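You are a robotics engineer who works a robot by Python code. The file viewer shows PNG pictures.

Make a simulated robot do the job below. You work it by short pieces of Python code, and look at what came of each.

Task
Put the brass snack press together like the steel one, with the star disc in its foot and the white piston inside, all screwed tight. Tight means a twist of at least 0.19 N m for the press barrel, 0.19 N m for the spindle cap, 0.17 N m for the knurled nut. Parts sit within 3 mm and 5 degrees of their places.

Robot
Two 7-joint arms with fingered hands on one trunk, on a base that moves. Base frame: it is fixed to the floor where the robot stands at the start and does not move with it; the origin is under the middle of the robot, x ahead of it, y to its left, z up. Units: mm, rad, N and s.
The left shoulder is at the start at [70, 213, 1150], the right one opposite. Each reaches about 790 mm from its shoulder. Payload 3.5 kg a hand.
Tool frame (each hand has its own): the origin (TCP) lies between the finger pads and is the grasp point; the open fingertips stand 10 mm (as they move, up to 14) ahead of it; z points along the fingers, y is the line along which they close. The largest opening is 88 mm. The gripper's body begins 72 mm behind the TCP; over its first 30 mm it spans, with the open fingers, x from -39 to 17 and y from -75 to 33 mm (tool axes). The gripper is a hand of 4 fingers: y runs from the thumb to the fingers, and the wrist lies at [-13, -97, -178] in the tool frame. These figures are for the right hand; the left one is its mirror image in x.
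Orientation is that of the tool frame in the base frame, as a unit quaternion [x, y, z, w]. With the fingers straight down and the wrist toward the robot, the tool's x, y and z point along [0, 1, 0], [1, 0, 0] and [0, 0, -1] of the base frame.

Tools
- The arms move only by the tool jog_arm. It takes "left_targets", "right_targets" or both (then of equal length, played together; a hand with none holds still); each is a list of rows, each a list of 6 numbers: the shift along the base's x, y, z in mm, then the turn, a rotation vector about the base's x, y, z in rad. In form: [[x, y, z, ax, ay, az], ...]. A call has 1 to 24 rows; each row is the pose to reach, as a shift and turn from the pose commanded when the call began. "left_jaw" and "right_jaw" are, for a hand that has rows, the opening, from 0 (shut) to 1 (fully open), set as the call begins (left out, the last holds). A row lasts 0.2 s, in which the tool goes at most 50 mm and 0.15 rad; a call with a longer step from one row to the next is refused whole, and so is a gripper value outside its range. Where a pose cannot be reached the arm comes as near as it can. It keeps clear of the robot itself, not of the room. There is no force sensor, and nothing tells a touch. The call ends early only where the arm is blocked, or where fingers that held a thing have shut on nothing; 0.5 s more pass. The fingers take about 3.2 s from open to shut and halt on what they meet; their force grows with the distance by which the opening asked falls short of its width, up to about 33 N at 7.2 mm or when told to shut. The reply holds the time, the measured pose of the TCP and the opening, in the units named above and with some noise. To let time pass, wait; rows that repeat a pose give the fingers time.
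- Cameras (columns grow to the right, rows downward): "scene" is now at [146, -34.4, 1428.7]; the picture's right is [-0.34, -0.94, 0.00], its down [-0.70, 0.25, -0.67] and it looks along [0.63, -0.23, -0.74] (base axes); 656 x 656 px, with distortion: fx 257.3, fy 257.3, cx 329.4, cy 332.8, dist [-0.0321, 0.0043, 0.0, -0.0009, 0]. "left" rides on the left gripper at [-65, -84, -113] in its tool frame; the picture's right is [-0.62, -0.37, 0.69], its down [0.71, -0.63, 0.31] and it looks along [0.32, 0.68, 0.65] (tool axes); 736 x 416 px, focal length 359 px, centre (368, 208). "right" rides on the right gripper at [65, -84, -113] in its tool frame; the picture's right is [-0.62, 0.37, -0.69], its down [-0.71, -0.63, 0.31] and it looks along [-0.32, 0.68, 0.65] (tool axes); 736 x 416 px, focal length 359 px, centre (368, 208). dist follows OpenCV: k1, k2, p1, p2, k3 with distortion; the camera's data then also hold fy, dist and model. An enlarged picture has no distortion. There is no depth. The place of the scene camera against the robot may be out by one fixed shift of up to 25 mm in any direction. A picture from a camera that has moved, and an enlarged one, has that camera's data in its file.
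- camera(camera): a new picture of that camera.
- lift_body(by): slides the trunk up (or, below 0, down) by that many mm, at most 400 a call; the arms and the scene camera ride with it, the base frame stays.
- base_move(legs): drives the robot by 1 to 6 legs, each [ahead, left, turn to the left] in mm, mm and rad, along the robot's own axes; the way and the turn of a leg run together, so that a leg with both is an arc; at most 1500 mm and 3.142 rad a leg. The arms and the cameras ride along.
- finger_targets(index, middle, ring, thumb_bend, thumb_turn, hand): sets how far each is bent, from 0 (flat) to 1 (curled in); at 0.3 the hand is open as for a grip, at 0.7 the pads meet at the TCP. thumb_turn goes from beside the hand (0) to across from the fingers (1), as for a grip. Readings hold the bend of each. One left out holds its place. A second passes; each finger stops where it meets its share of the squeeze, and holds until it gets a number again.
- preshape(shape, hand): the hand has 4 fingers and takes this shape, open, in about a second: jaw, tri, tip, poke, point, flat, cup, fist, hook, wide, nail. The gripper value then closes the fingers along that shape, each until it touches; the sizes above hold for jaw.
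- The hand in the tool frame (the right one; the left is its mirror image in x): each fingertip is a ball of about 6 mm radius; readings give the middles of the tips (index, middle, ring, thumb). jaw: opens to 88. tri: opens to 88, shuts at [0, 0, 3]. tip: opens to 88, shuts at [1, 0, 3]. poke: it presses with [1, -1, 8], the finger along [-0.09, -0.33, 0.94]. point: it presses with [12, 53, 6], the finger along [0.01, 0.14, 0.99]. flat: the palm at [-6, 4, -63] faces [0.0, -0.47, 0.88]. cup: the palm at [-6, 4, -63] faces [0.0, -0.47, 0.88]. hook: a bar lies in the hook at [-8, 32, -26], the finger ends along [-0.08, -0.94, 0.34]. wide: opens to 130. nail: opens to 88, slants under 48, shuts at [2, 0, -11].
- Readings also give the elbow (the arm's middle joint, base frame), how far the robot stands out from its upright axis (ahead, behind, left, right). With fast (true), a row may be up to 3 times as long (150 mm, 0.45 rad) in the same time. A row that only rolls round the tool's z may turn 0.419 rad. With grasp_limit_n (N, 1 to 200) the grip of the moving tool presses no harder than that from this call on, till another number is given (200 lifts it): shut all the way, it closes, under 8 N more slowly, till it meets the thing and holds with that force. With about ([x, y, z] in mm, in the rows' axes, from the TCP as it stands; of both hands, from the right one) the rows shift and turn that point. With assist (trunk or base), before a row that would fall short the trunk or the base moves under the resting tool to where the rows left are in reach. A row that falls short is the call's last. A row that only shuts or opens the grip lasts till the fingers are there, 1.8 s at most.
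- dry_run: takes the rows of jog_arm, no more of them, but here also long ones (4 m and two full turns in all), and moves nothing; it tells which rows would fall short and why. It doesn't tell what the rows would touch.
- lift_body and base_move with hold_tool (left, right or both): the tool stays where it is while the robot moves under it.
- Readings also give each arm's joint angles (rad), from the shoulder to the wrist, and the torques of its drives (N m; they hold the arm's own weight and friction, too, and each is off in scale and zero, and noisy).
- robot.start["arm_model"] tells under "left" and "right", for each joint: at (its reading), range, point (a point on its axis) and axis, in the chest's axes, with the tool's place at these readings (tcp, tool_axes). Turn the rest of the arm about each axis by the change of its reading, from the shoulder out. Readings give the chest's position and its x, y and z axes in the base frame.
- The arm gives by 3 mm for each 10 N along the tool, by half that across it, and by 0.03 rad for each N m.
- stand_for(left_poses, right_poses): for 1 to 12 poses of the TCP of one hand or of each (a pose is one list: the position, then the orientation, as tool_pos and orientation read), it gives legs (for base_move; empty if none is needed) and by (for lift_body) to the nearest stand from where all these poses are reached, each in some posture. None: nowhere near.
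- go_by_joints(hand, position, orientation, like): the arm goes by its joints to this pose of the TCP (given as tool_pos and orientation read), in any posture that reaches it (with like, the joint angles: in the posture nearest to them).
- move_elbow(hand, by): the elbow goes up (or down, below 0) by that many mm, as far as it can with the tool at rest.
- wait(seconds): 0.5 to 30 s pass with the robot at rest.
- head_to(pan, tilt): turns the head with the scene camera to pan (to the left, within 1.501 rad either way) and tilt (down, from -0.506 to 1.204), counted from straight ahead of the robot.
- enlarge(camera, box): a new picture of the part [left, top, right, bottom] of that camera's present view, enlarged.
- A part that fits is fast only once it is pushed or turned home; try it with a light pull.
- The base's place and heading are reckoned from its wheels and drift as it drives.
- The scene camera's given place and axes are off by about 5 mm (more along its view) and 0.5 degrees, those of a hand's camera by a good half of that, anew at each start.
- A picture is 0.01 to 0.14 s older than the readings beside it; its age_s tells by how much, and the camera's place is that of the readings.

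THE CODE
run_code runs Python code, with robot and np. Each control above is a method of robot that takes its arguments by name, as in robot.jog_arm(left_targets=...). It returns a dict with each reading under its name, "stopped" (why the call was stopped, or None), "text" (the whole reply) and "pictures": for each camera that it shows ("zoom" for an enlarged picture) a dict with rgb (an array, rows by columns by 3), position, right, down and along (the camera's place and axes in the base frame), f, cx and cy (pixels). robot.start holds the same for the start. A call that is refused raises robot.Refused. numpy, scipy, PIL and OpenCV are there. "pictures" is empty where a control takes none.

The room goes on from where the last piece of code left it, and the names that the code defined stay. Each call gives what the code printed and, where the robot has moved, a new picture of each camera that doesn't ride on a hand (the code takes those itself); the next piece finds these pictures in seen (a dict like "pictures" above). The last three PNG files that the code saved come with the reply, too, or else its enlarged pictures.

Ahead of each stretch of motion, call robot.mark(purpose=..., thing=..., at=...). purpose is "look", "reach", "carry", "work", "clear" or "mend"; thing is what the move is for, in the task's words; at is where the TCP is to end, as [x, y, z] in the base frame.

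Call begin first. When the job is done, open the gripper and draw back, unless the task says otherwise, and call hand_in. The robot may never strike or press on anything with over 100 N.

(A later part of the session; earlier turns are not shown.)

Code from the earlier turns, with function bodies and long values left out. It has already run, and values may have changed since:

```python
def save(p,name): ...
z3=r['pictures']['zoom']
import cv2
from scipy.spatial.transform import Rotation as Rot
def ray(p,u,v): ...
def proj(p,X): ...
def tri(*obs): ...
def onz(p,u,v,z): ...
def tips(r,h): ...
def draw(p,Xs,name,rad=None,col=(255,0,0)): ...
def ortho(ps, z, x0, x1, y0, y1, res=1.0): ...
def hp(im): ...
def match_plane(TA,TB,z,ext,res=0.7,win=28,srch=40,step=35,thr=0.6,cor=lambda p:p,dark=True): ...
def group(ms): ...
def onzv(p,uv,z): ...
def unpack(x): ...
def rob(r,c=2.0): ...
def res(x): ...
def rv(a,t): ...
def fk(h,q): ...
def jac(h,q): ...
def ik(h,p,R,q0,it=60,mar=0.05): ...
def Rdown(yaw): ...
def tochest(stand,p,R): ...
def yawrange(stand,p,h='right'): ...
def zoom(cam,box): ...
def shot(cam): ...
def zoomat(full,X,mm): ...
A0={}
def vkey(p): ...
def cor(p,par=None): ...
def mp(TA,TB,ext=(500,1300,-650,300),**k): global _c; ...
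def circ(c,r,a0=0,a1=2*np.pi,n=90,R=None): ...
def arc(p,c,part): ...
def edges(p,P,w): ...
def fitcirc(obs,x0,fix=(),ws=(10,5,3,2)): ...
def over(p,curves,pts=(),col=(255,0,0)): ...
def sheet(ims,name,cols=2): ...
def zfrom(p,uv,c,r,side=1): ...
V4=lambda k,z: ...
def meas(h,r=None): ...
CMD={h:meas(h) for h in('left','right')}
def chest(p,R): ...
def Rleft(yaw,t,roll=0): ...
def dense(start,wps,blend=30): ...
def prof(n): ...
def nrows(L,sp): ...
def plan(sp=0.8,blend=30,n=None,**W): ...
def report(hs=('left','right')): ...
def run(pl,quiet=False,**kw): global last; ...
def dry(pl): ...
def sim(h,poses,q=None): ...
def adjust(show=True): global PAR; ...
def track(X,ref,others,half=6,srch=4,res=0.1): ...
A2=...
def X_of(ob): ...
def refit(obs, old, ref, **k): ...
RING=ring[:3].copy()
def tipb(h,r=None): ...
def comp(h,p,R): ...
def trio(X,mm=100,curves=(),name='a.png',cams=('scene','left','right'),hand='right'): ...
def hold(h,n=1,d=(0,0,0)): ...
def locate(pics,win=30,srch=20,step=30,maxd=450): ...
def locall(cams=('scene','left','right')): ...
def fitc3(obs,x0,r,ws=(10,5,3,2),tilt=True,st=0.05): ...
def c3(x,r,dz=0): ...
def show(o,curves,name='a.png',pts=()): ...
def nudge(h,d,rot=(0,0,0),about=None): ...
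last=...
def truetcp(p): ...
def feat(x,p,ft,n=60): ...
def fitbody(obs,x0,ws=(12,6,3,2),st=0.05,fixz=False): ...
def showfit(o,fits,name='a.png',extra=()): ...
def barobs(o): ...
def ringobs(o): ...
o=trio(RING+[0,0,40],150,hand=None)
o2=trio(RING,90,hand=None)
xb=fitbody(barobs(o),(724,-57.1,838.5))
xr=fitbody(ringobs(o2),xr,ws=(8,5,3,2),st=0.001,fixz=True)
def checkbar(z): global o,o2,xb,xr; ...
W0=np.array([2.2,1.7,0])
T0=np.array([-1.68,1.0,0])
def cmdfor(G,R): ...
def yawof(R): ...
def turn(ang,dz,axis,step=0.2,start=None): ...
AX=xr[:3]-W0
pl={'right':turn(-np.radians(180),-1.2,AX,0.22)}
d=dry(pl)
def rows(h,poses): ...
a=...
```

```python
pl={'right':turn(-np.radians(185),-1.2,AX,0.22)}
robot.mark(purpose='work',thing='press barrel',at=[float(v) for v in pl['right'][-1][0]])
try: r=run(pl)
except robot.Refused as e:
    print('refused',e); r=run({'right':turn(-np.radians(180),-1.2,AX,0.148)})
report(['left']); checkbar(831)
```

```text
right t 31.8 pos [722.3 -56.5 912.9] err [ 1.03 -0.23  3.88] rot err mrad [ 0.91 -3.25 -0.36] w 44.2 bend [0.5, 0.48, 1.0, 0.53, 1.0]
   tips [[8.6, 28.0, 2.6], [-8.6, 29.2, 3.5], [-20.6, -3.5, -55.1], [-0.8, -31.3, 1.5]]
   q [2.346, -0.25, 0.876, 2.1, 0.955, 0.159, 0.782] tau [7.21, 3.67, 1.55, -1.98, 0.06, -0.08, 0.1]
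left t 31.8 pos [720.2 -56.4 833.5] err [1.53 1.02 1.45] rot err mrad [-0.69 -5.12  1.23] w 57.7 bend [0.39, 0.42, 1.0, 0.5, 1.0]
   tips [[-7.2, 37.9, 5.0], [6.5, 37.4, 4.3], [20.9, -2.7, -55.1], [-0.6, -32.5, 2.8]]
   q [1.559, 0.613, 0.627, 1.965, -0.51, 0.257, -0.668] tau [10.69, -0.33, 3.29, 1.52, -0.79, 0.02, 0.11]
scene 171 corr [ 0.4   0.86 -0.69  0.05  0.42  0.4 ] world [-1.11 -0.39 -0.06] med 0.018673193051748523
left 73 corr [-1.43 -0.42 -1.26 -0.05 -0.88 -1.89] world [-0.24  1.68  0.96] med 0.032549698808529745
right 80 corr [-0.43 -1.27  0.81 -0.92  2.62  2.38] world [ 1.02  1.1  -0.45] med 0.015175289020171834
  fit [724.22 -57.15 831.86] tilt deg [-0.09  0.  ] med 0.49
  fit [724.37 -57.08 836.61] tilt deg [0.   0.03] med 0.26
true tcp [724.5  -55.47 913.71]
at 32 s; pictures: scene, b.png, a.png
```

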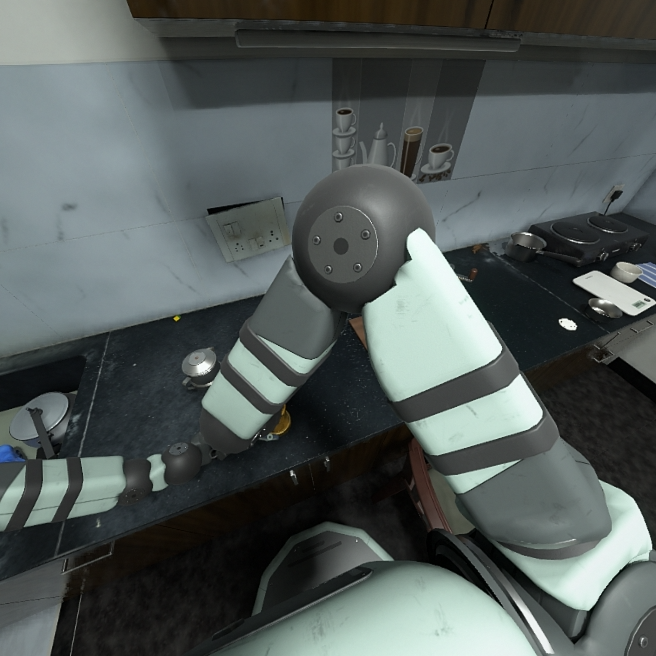

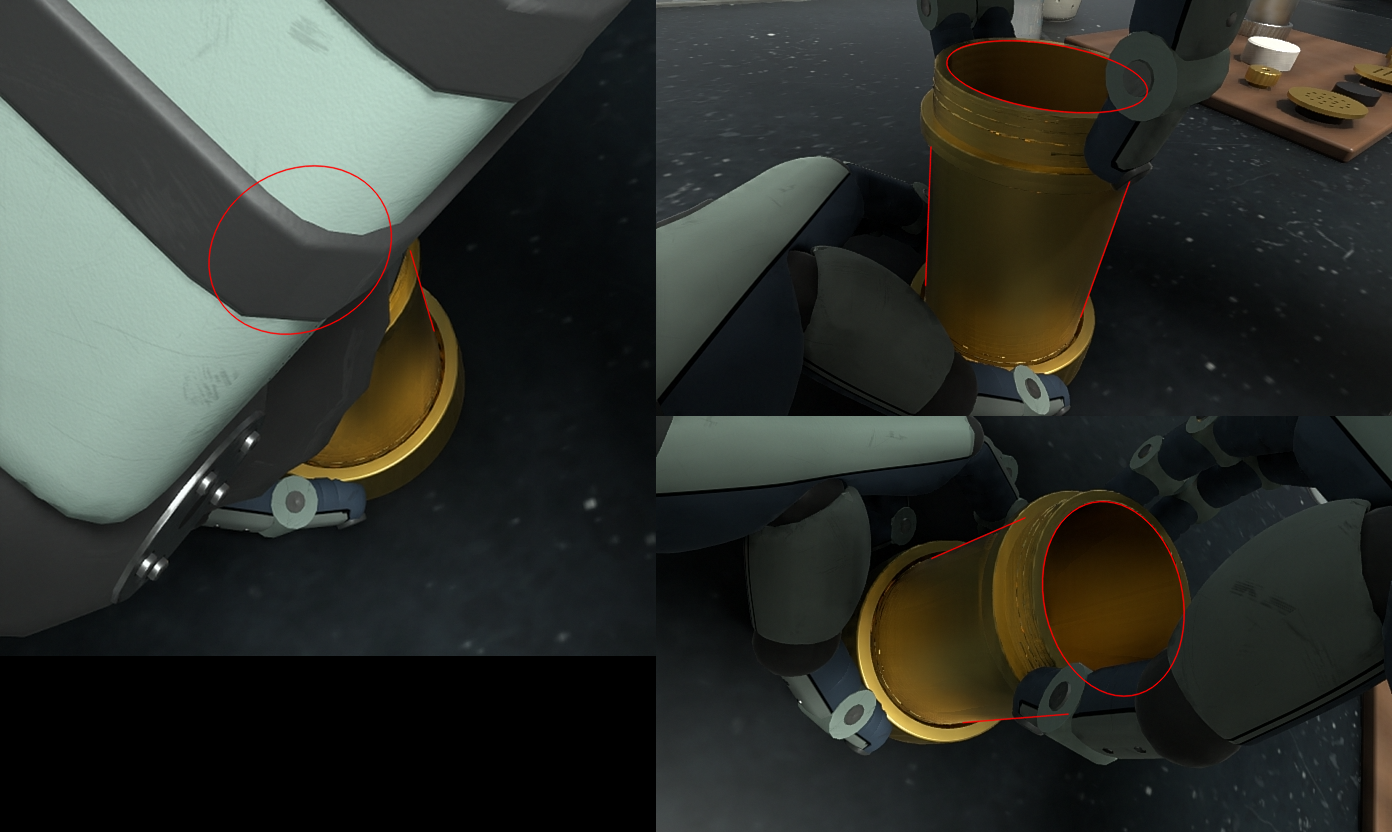

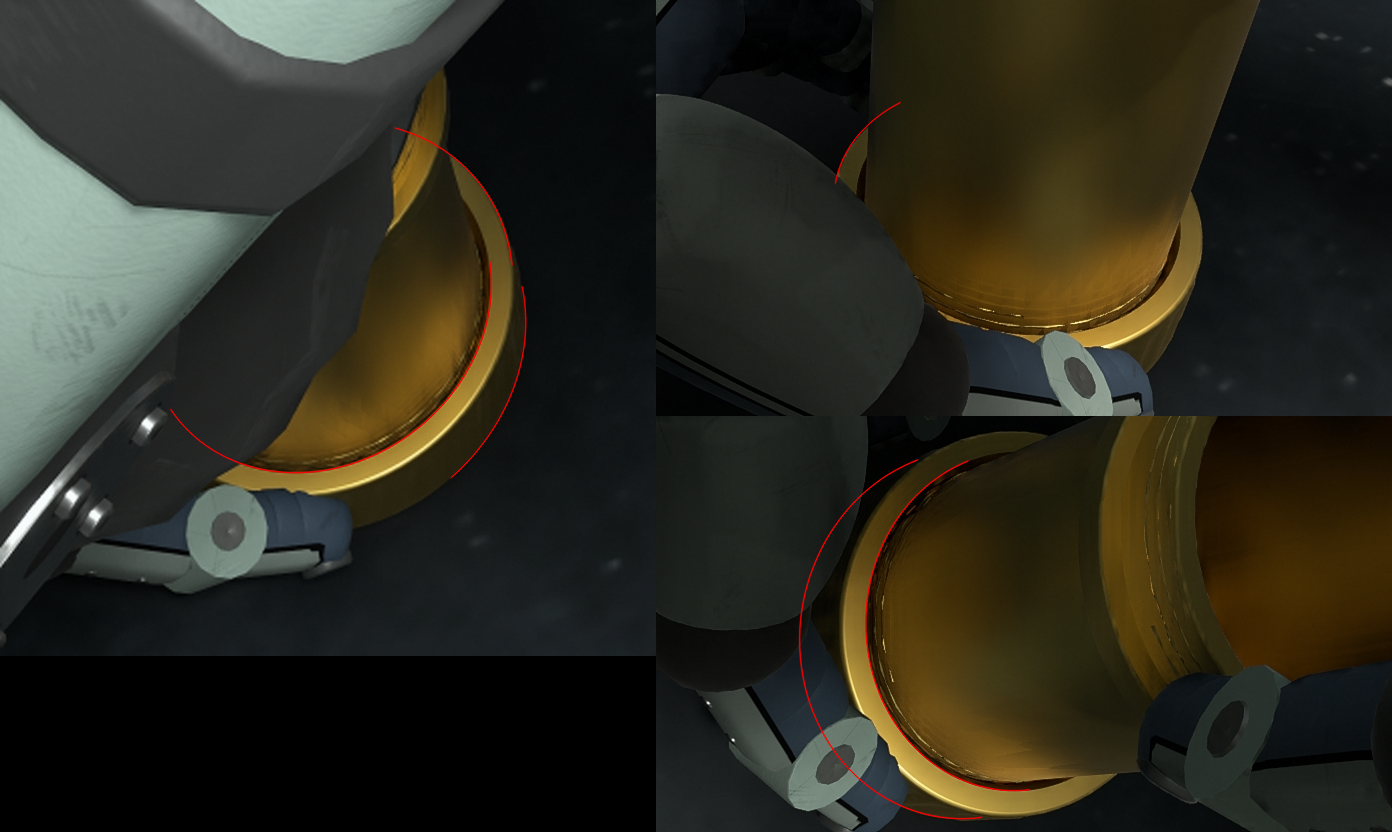

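```python
sn=tri((cor(z3),329,66),(cor(A0['r_steel']),587,90),(cor(A2['s_steel']),1041-656,156)); print(sn); sn=sn[0]
print('steel: foot top',zfrom(z3,(280,555),sn,32.3),'flange top/bottom',zfrom(z3,(298,396),sn,30.3),zfrom(z3,(298,405),sn,30.3),'cap bottom',zfrom(z3,(300,389),sn,31.3),'cap top',zfrom(z3,(300,358),sn,30.5),'arm top',zfrom(A2['s_steel'],(1032-656,282),sn,10.5),'nut bottom',zfrom(z3,(326,109),sn,12.5))
def regrip(G,yaw,jaw,lift,ty=0.9,step=0.36):
    R=Rdown(np.radians(yaw)); tgt=cmdfor(np.array(G)+R[:,1]*ty,R); p,Rc=CMD['right']; p=p+[0,0,lift]
    y0=yawof(Rc); y0+=360*(y0<-90); tr=turn(np.radians(yaw-y0),0,np.array(G)-W0,step,start=(p,Rc)); n=len(tr)
    dp=tgt[0]-tr[-1][0]; dr=Rot.from_matrix(tr[-1][1].T@R).as_rotvec()
    tr=[(q+dp*s,Q@Rot.from_rotvec(dr*min(1,(i+1)/n)).as_matrix()) for i,((q,Q),s) in enumerate(zip(tr,prof(n)))]
    return run({'right':[(p,Rc),(p,Rc)]+tr},right_jaw=jaw)
def stroke(ang,dz,G,lim,step=0.22,pre=0):
    p,R=CMD['right']; return run({'right':[(p,R)]+turn(-np.radians(ang),dz,np.array(G)-W0,step,start=(p-[0,0,pre],R))},right_jaw=0,grasp_limit_n=lim)
G=np.r_[xr[:2],xb[2]+82.7]
robot.mark(purpose='work',thing='press barrel',at=[float(v) for v in G-W0])
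regrip(G,195,0.74,4.5)
o=trio(RING+[0,0,40],150,hand=None); locall(['right']); print(truetcp(o['right']),G)
```

```text
(array([1084.94, -523.78, 1017.14]), [0.2, 0.3, 0.4])
steel: foot top 848.6890624990106 flange top/bottom 911.7937022826043 908.3297244970172 cap bottom 915.0137643258173 cap top 926.3698263960797 arm top 995.0778438542058 nut bottom 1007.4292078625268
right t 35.1 pos [723.3 -59.9 916.6] err [0.6  0.48 2.04] rot err mrad [ 4.39 -0.85  4.8 ] w 66.1 bend [0.4, 0.4, 0.95, 0.4, 0.99]
   tips [[6.6, 39.0, 2.8], [-6.6, 39.0, 2.9], [-20.7, -6.0, -46.9], [0.2, -40.0, 3.9]]
   q [2.108, -0.206, 0.36, 1.339, -0.349, -1.335, -2.34] tau [14.06, 3.13, 0.99, -3.7, -0.16, -0.19, 0.07]
right 18 corr [-0.11  4.22 -1.76 -3.55  0.1  -1.76] world [ 3.14  3.32 -0.2 ] med 0.0250489060826562
[723.65 -57.22 916.5 ] [724.37 -57.08 914.56]
at 35 s; pictures: scene, a.png
```

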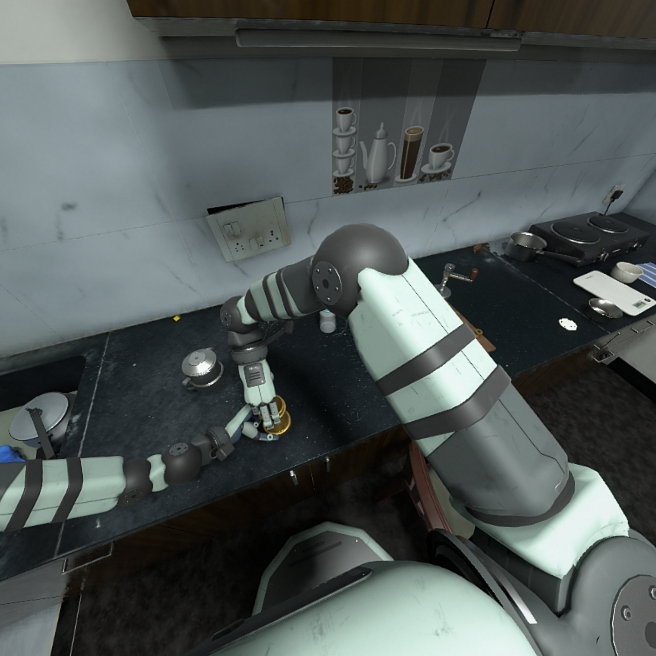

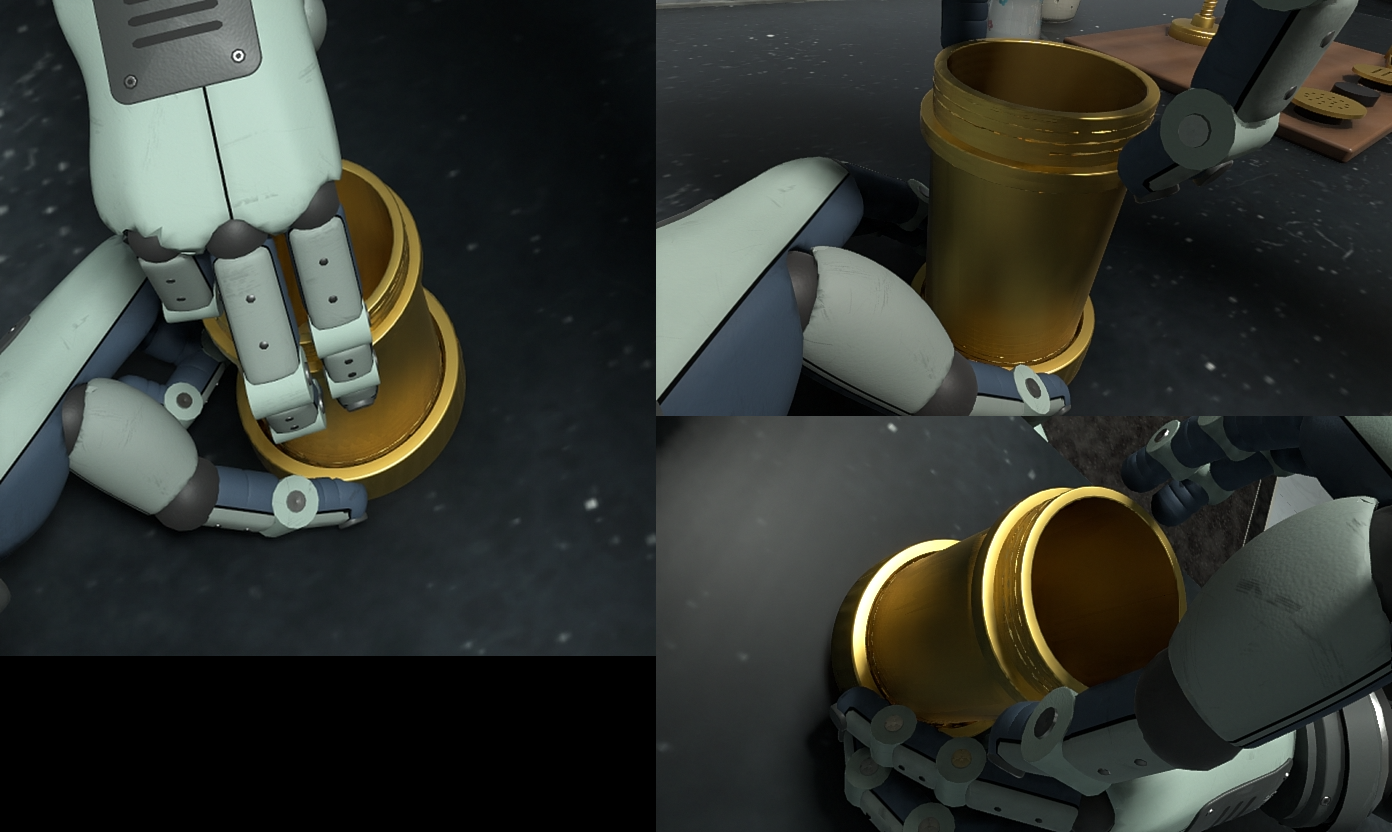

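```python
def zavg(cam,X,mm,n=4):
    f=shot(cam); ps=[zoomat(f,X,mm) for i in range(n)]; p=ps[0]; p['avg']=np.mean([q['rgb'].astype(np.float32) for q in ps],0); return p
def unwrap(p,c,r,z0,z1,a0,a1,da=0.25,dz=0.2):
    A,Z=np.meshgrid(np.radians(np.arange(a0,a1,da)),np.arange(z1,z0,-dz)); P=np.c_[c[0]+r*np.cos(A.ravel()),c[1]+r*np.sin(A.ravel()),Z.ravel()]
    uv=proj(cor(p),P).astype(np.float32); g=p.get('avg',p['rgb']).astype(np.float32).mean(2)
    im=cv2.remap(g,uv[:,0].reshape(A.shape),uv[:,1].reshape(A.shape),cv2.INTER_LINEAR); lo=cv2.GaussianBlur(im,(0,0),12)
    return (cv2.GaussianBlur(im,(0,0),1)-lo)/(lo+3)
def vis(u,g=1500): return np.repeat(np.clip(128+u*g,0,255).astype(np.uint8)[...,None],3,2)
def texs():
    a=zavg('left',np.r_[xr[:2],870],100); b=zavg('scene',np.r_[xr[:2],828],100)
    return unwrap(a,xr,26.95,xb[2]+12,xb[2]+60,85,215),unwrap(b,xr,32.6,821.5,835,170,300)
locall(['left','scene']); tx0=texs()
stroke(185,-2.5,G,15,pre=1.0)
report(['left']); checkbar(830.5); tx1=texs()
sheet([vis(tx0[0]),vis(tx1[0]),vis(tx0[1]),vis(tx1[1])],'a.png',1)
```

```text
left 47 corr [-1.36 -0.45 -1.16  0.08 -0.78 -1.83] world [-0.16  1.58  0.93] med 0.03407342989362664
scene 329 corr [ 0.22  0.71 -0.6  -0.12  0.54  0.33] world [-0.93 -0.21 -0.02] med 0.016366085171316058
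right t 40.2 pos [722.3 -57.6 915.1] err [ 0.52 -0.45  4.04] rot err mrad [5.63 0.49 2.43] w 44.7 bend [0.49, 0.48, 1.0, 0.51, 1.0]
   tips [[6.7, 29.4, 3.3], [-6.6, 29.5, 3.7], [-20.7, -3.5, -55.2], [0.2, -30.6, 2.1]]
   q [2.36, -0.234, 0.864, 2.122, 0.922, 0.18, 0.787] tau [7.5, 3.65, 1.25, -2.34, 0.31, 0.06, 0.05]
left t 40.2 pos [719.3 -56.1 833.1] err [0.63 1.32 1.05] rot err mrad [-0.78 -2.61 -0.08] w 57.6 bend [0.39, 0.42, 1.0, 0.5, 0.99]
   tips [[-6.0, 37.9, 4.8], [6.6, 36.7, 3.8], [20.9, -2.7, -55.1], [-0.6, -32.5, 2.8]]
   q [1.56, 0.611, 0.628, 1.967, -0.506, 0.258, -0.665] tau [11.53, 0.42, 3.41, 2.64, -1.2, -0.2, 0.06]
scene 178 corr [ 0.35  0.8  -0.71 -0.02  0.54  0.39] world [-1.07 -0.34 -0.01] med 0.019320780430631956
left 72 corr [-1.27 -1.02 -1.18 -0.03  1.47  0.25] world [0.15 1.44 1.4 ] med 0.04367204843716387
right 82 corr [-0.37 -1.62 -0.25  0.6   3.03  0.42] world [0.45 1.57 0.41] med 0.024430232201214014
  fit [724.41 -57.22 830.84] tilt deg [-0.11 -0.16] med 0.45
  fit [724.37 -57.22 836.61] tilt deg [-0.04  0.01] med 0.28
true tcp [724.78 -56.51 914.42]
at 40 s; pictures: scene, b.png, a.png
```

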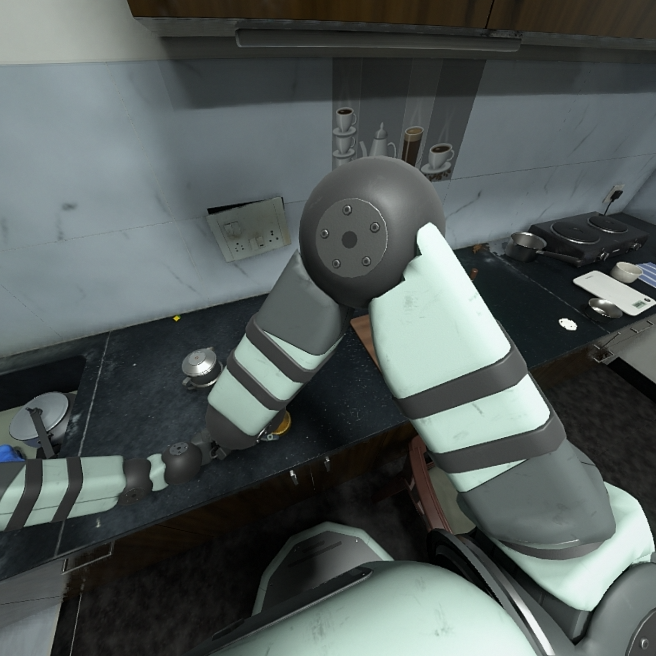

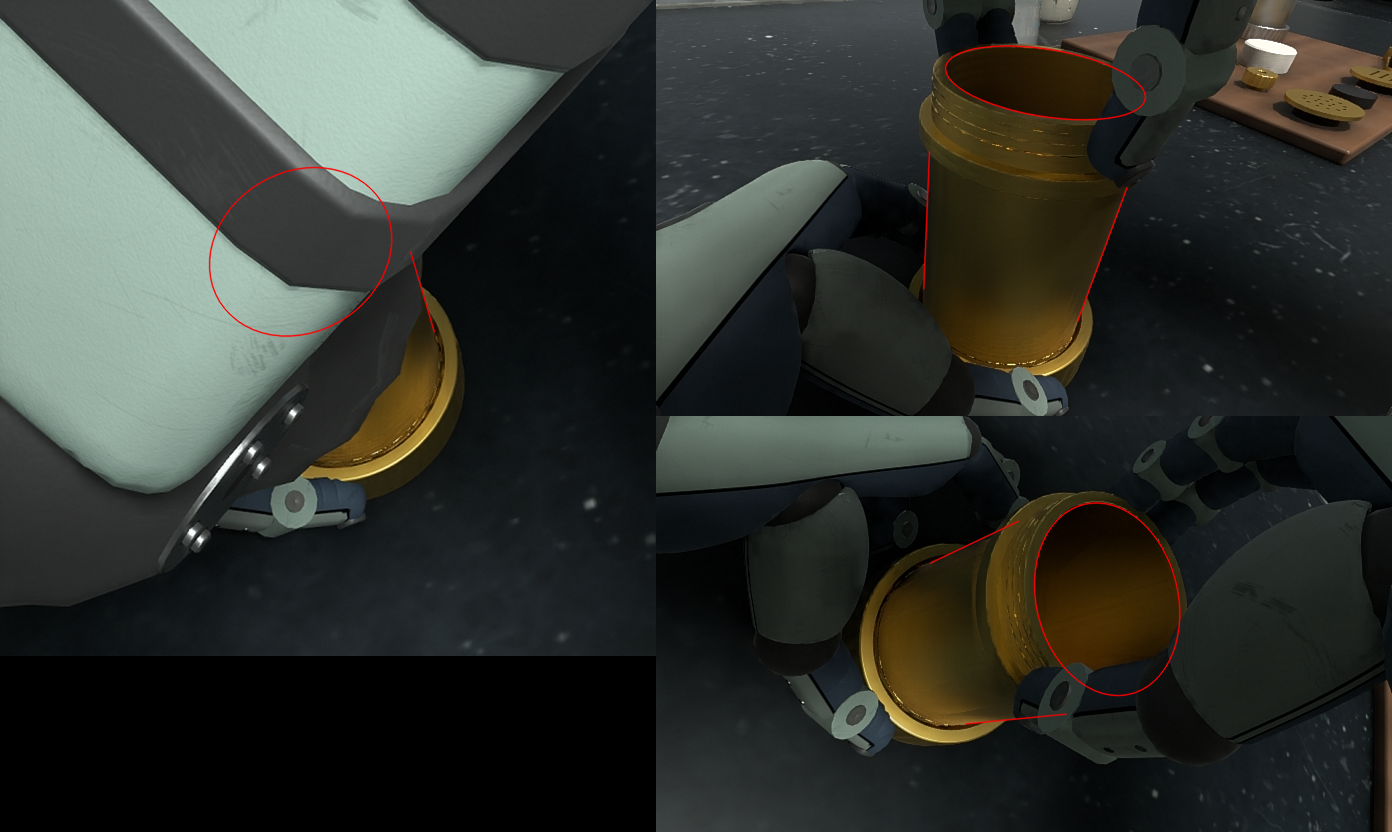

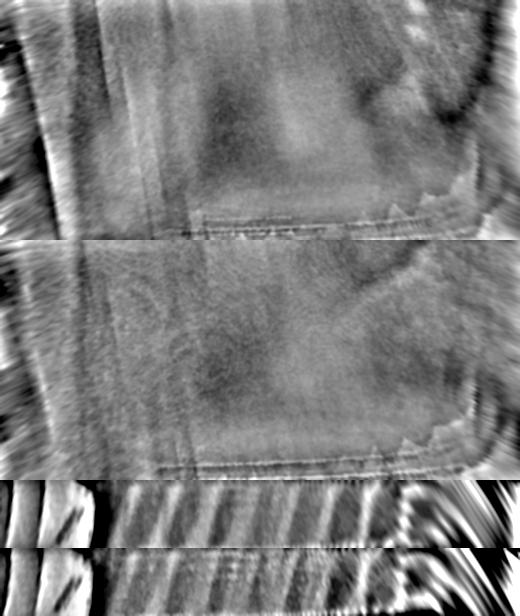

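```python
for i in range(2):
    z0=xb[2]; G=np.r_[xr[:2],xb[2]+81.7]
    regrip(G,200,0.72,4.0)
    stroke(200,-2.5,G,15,pre=1.0)
    checkbar(z0-1.1); print('SANK',z0-xb[2],xb[2])
    if z0-xb[2]<0.8 or last['stopped']: break
report(['left'])
```

```text
right t 43.3 pos [723.2 -60.7 912.9] err [ 0.36 -0.24  0.36] rot err mrad [-2.13  3.93  6.34] w 64.6 bend [0.41, 0.41, 0.95, 0.41, 0.99]
   tips [[6.8, 36.8, 4.3], [-7.0, 38.1, 3.1], [-21.7, -5.9, -47.1], [-0.3, -38.4, 2.7]]
   q [2.105, -0.244, 0.333, 1.314, -0.377, -1.368, -2.389] tau [13.99, 2.85, 0.54, -3.59, -0.19, -0.22, 0.04]
right t 48.7 pos [723.1 -58.4 911.2] err [ 1.03 -1.16  2.16] rot err mrad [ 2.83 -5.66 -0.  ] w 45.0 bend [0.5, 0.49, 1.0, 0.49, 1.0]
   tips [[6.7, 26.4, 3.5], [-7.0, 29.0, 2.7], [-20.7, -2.7, -55.3], [0.0, -31.7, 2.9]]
   q [2.274, -0.248, 0.939, 2.047, 1.105, 0.094, 0.925] tau [7.64, 3.2, 1.99, -1.91, 0.11, 0.04, 0.09]
scene 175 corr [ 0.35  0.84 -0.62  0.06  0.49  0.42] world [-1.04 -0.34 -0.1 ] med 0.02046579504119683
left 70 corr [-1.16 -1.08 -1.12  0.04  1.29  0.28] world [0.19 1.31 1.42] med 0.03597139353044018
right 103 corr [-0.65 -1.29  0.99 -1.7   1.72  0.79] world [ 1.26  1.01 -0.69] med 0.026147577992676196
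  fit [724.33 -57.35 829.66] tilt deg [-0.03 -0.11] med 0.47
  fit [724.43 -57.3  836.61] tilt deg [-0.01  0.02] med 0.26
true tcp [725.95 -57.02 912.01]
SANK 1.179712356110599 829.6556313755127
right t 52.2 pos [723.2 -60.3 912.5] err [0.3  0.24 1.14] rot err mrad [-1.64  1.15 -0.87] w 64.7 bend [0.41, 0.41, 0.95, 0.41, 0.99]
   tips [[6.5, 38.0, 4.2], [-6.9, 37.9, 3.9], [-21.0, -6.3, -46.6], [-0.1, -38.5, 2.3]]
   q [2.107, -0.23, 0.384, 1.326, -0.213, -1.367, -2.505] tau [13.74, 3.47, 0.8, -3.64, -0.1, -0.24, 0.05]
right t 57.7 pos [723.6 -57.6 911.2] err [ 1.47 -0.28  3.34] rot err mrad [ 0.   -2.83 -4.24] w 44.9 bend [0.5, 0.5, 1.0, 0.49, 1.0]
   tips [[8.2, 26.9, 3.0], [-7.7, 29.1, 2.4], [-21.5, -4.2, -55.3], [0.5, -30.8, 2.8]]
   q [2.267, -0.244, 0.946, 2.039, 1.117, 0.091, 0.918] tau [8.35, 3.22, 1.99, -1.7, 0.19, 0.05, 0.11]
scene 177 corr [ 0.41  0.83 -0.66 -0.01  0.45  0.4 ] world [-1.07 -0.4  -0.06] med 0.021558282461085685
left 70 corr [-1.2  -1.04 -1.18  0.15  1.31  0.43] world [0.14 1.37 1.42] med 0.038546542254663176
right 101 corr [-1.11 -1.96  0.36 -2.48  1.69  0.93] world [ 1.07  1.97 -0.41] med 0.020377652578118608
  fit [724.19 -57.18 828.56] tilt deg [-0.07 -0.03] med 0.5
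  fit [724.27 -57.19 836.61] tilt deg [-0.02  0.01] med 0.26
true tcp [725.67 -56.18 911.35]
SANK 1.0936942215000727 828.5619371540126
left t 57.7 pos [719.3 -56.2 833.1] err [0.63 1.22 1.05] rot err mrad [-0.7  -3.92 -2.59] w 56.9 bend [0.4, 0.42, 1.0, 0.49, 0.99]
   tips [[-6.9, 37.9, 4.8], [6.2, 37.1, 3.5], [20.9, -2.7, -55.1], [-0.6, -32.5, 2.8]]
   q [1.564, 0.613, 0.627, 1.967, -0.504, 0.257, -0.665] tau [12.07, 0.78, 3.35, 2.71, -1.18, -0.19, 0.01]
at 58 s; pictures: scene, b.png, a.png
```

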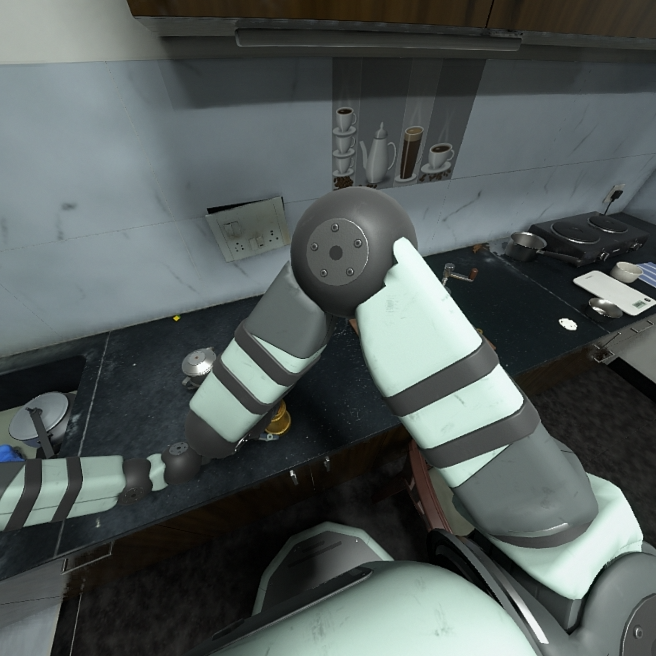

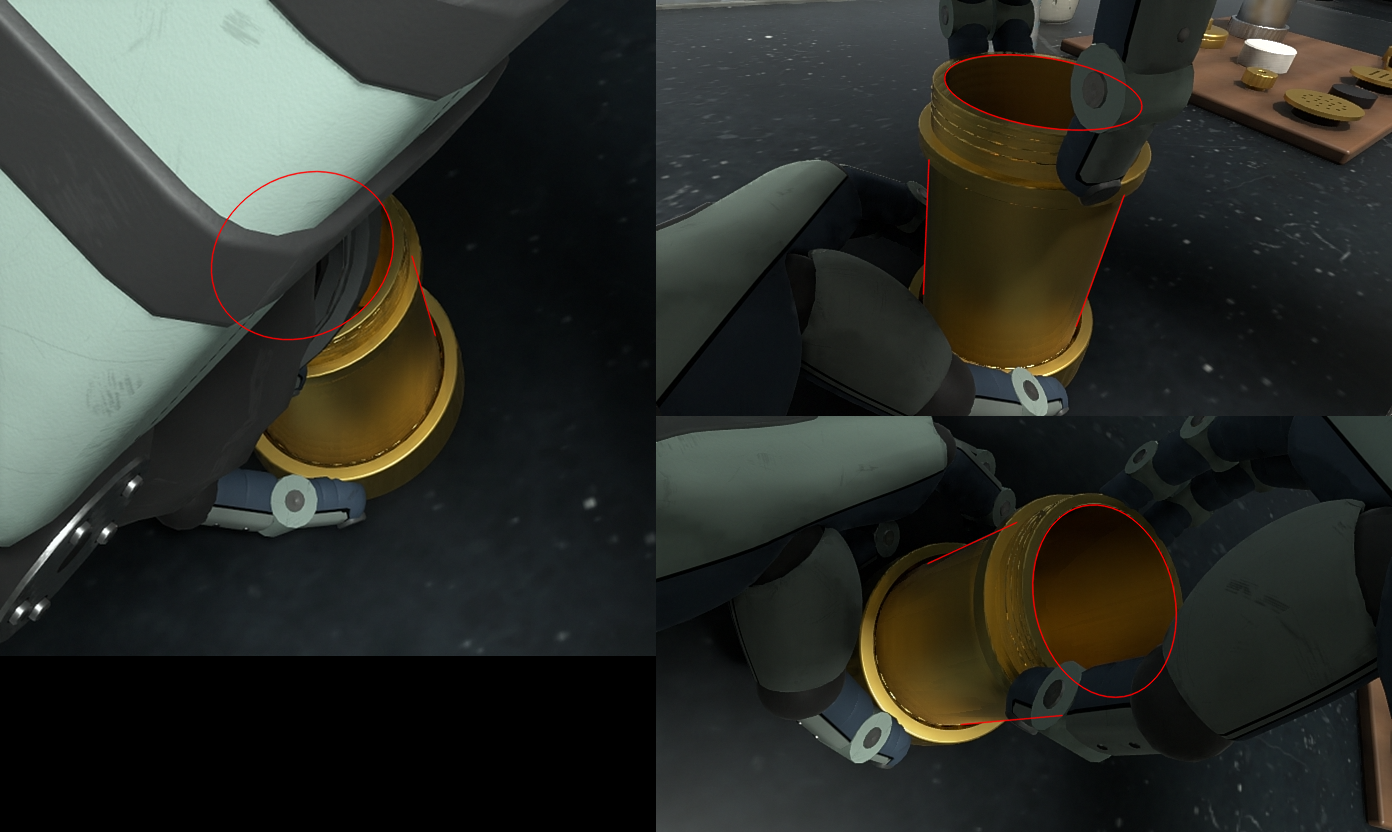

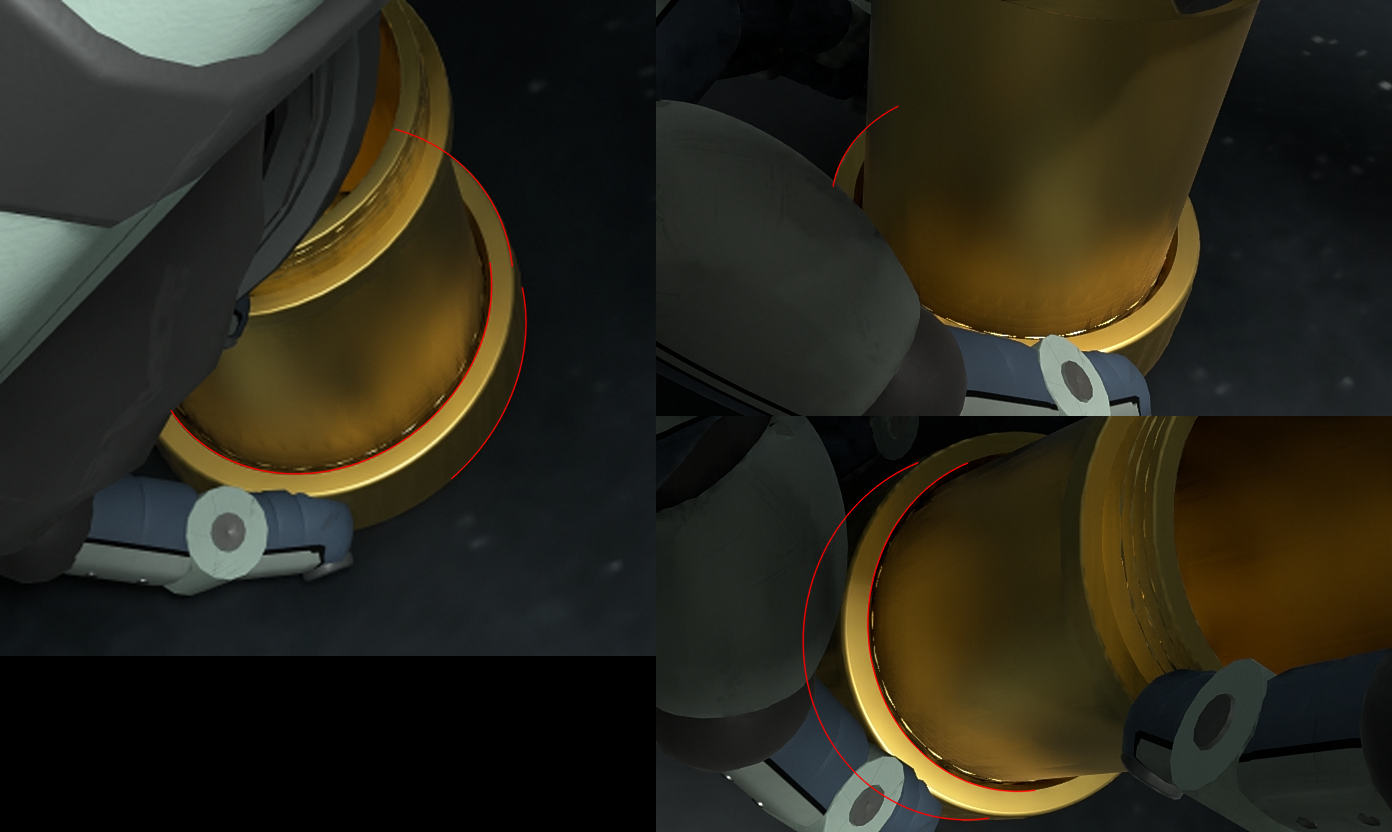

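```python
z0=xb[2]; G=np.r_[xr[:2],xb[2]+81.7]
regrip(G,200,0.72,4.0)
stroke(200,-2.5,G,15,pre=1.0)
checkbar(z0-1.1); print('SANK',z0-xb[2],xb[2]); report(['left'])
```

```text
right t 61.2 pos [723.5 -60.6 911.2] err [ 0.76 -0.16  0.94] rot err mrad [2.29 3.28 6.34] w 65.0 bend [0.41, 0.41, 0.95, 0.4, 0.99]
   tips [[7.0, 36.7, 2.5], [-6.8, 38.4, 2.7], [-20.9, -6.0, -46.4], [0.2, -39.5, 3.2]]
   q [2.107, -0.229, 0.391, 1.332, -0.195, -1.363, -2.524] tau [13.89, 3.47, 1.06, -3.65, -0.08, -0.23, 0.07]
right t 66.5 pos [722.6 -51.5 913.8] err [0.63 5.71 7.04] rot err mrad [ 12.73 -15.56   5.66] w 31.3 bend [0.61, 0.51, 1.0, 0.57, 0.97]
   tips [[7.3, 16.4, 2.9], [-6.6, 27.0, 3.7], [-20.4, -4.0, -54.8], [6.8, -18.1, 2.5]]
   q [2.248, -0.23, 0.969, 2.035, 1.148, 0.117, 0.913] tau [3.8, 3.13, -1.57, 2.64, 1.0, -2.73, -0.35]
scene 175 corr [ 0.33  0.81 -0.66 -0.01  0.46  0.36] world [-1.05 -0.32 -0.05] med 0.018548570387900316
left 61 corr [-0.75  1.11 -0.49  0.32  0.3  -2.24] world [-0.8   0.98 -0.65] med 0.020424693739894473
right 104 corr [ 0.78 -0.71 -0.09  2.29 -0.82 -0.79] world [0.66 0.05 0.82] med 0.02529562834380275
  fit [718.07 -58.18 829.52] tilt deg [-0.02  2.61] med 0.45
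  fit [723.05 -58.14 836.61] tilt deg [-0. -0.] med 0.83
true tcp [725.5  -50.63 913.9 ]
SANK -0.9565872844333398 829.518524438446
left t 66.5 pos [719.5 -59.1 836.5] err [ 0.83 -1.68  4.45] rot err mrad [ -9.7  -13.89  -8.88] w 56.8 bend [0.4, 0.42, 1.0, 0.5, 0.98]
   tips [[-9.7, 37.1, 4.9], [6.3, 36.9, 4.5], [20.9, -2.7, -55.1], [-1.9, -33.3, 2.5]]
   q [1.562, 0.609, 0.63, 1.97, -0.513, 0.251, -0.672] tau [10.03, 3.54, 1.27, -1.2, 0.37, 1.09, 0.1]
at 67 s; pictures: scene, b.png, a.png
```

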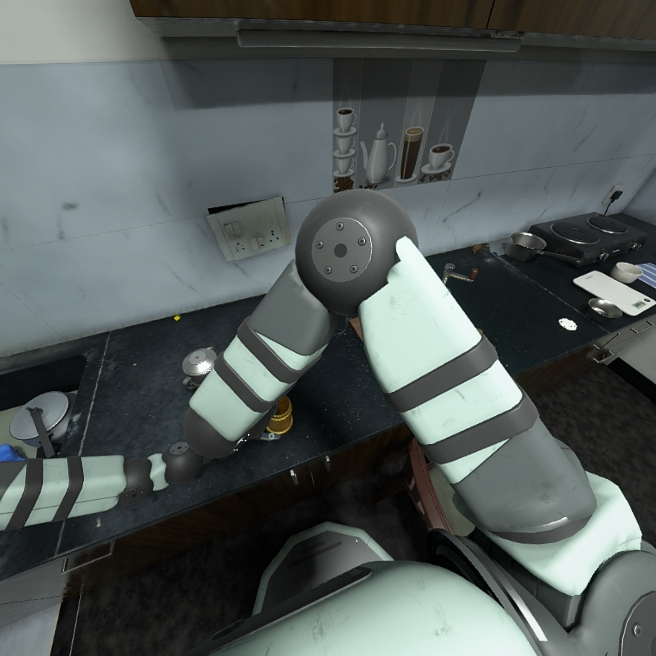

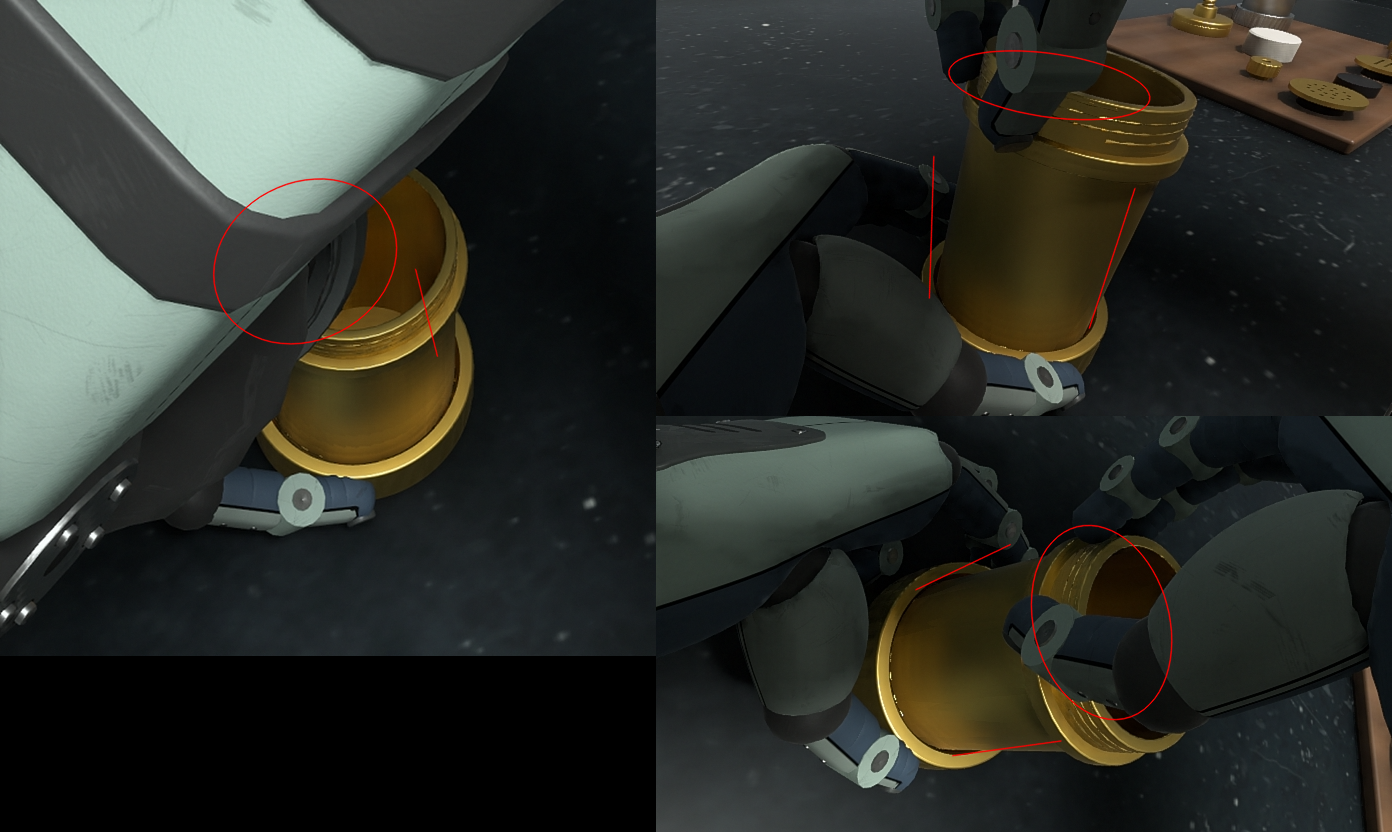

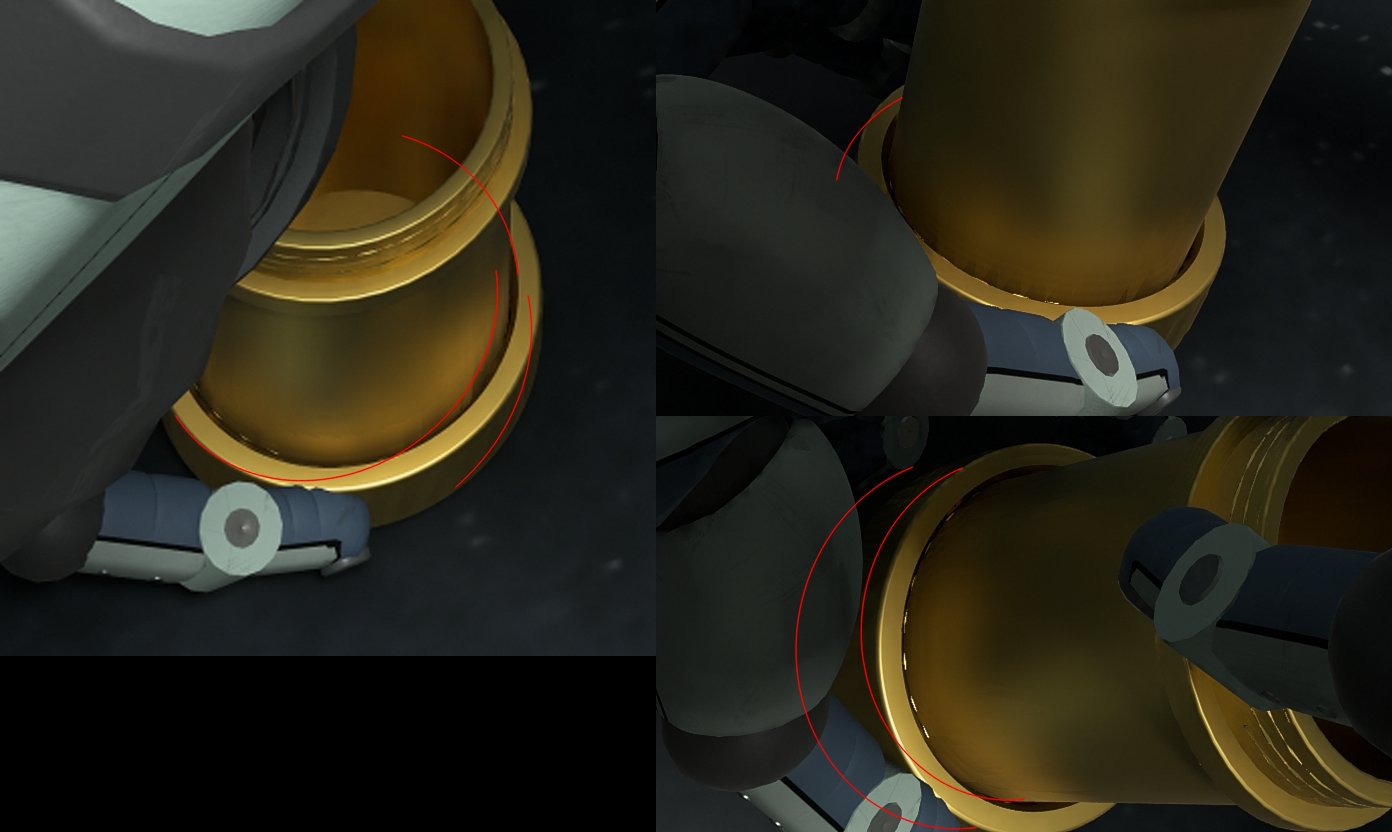

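```python
top=tri((cor(o['left']),1088-656,72),(cor(o['scene']),365,250)); print(top)
ax=top[0]-np.array([723,-62,832]); ax/=np.linalg.norm(ax)
xb=fitbody(barobs(o),np.r_[top[0]-84*ax,-ax[1],ax[0]],ws=(20,12,6,3,2),st=1)
xr_t=fitbody(ringobs(o2),np.r_[xb[:3]+9*ax,xb[3:]],ws=(12,8,5,3,2),st=1)
Rb_=Rot.from_rotvec([*xb[3:],0]).as_matrix(); print('ring top in barrel frame',Rb_.T@(xr_t[:3]-xb[:3]))
showfit(o,[(barobs(o),xb)],'b.png'); showfit(o2,[(ringobs(o2),xr_t)])
```

```text
(array([725.59, -72.59, 912.69]), [1.4, 1.4])
  fit [722.83 -60.82 831.71] tilt deg [7.01 1.43] med 0.44
  fit [723.17 -62.   840.77] tilt deg [6.72 1.54] med 0.23
ring top in barrel frame [ 0.11 -0.07  9.14]
at 67 s; pictures: b.png, a.png
```

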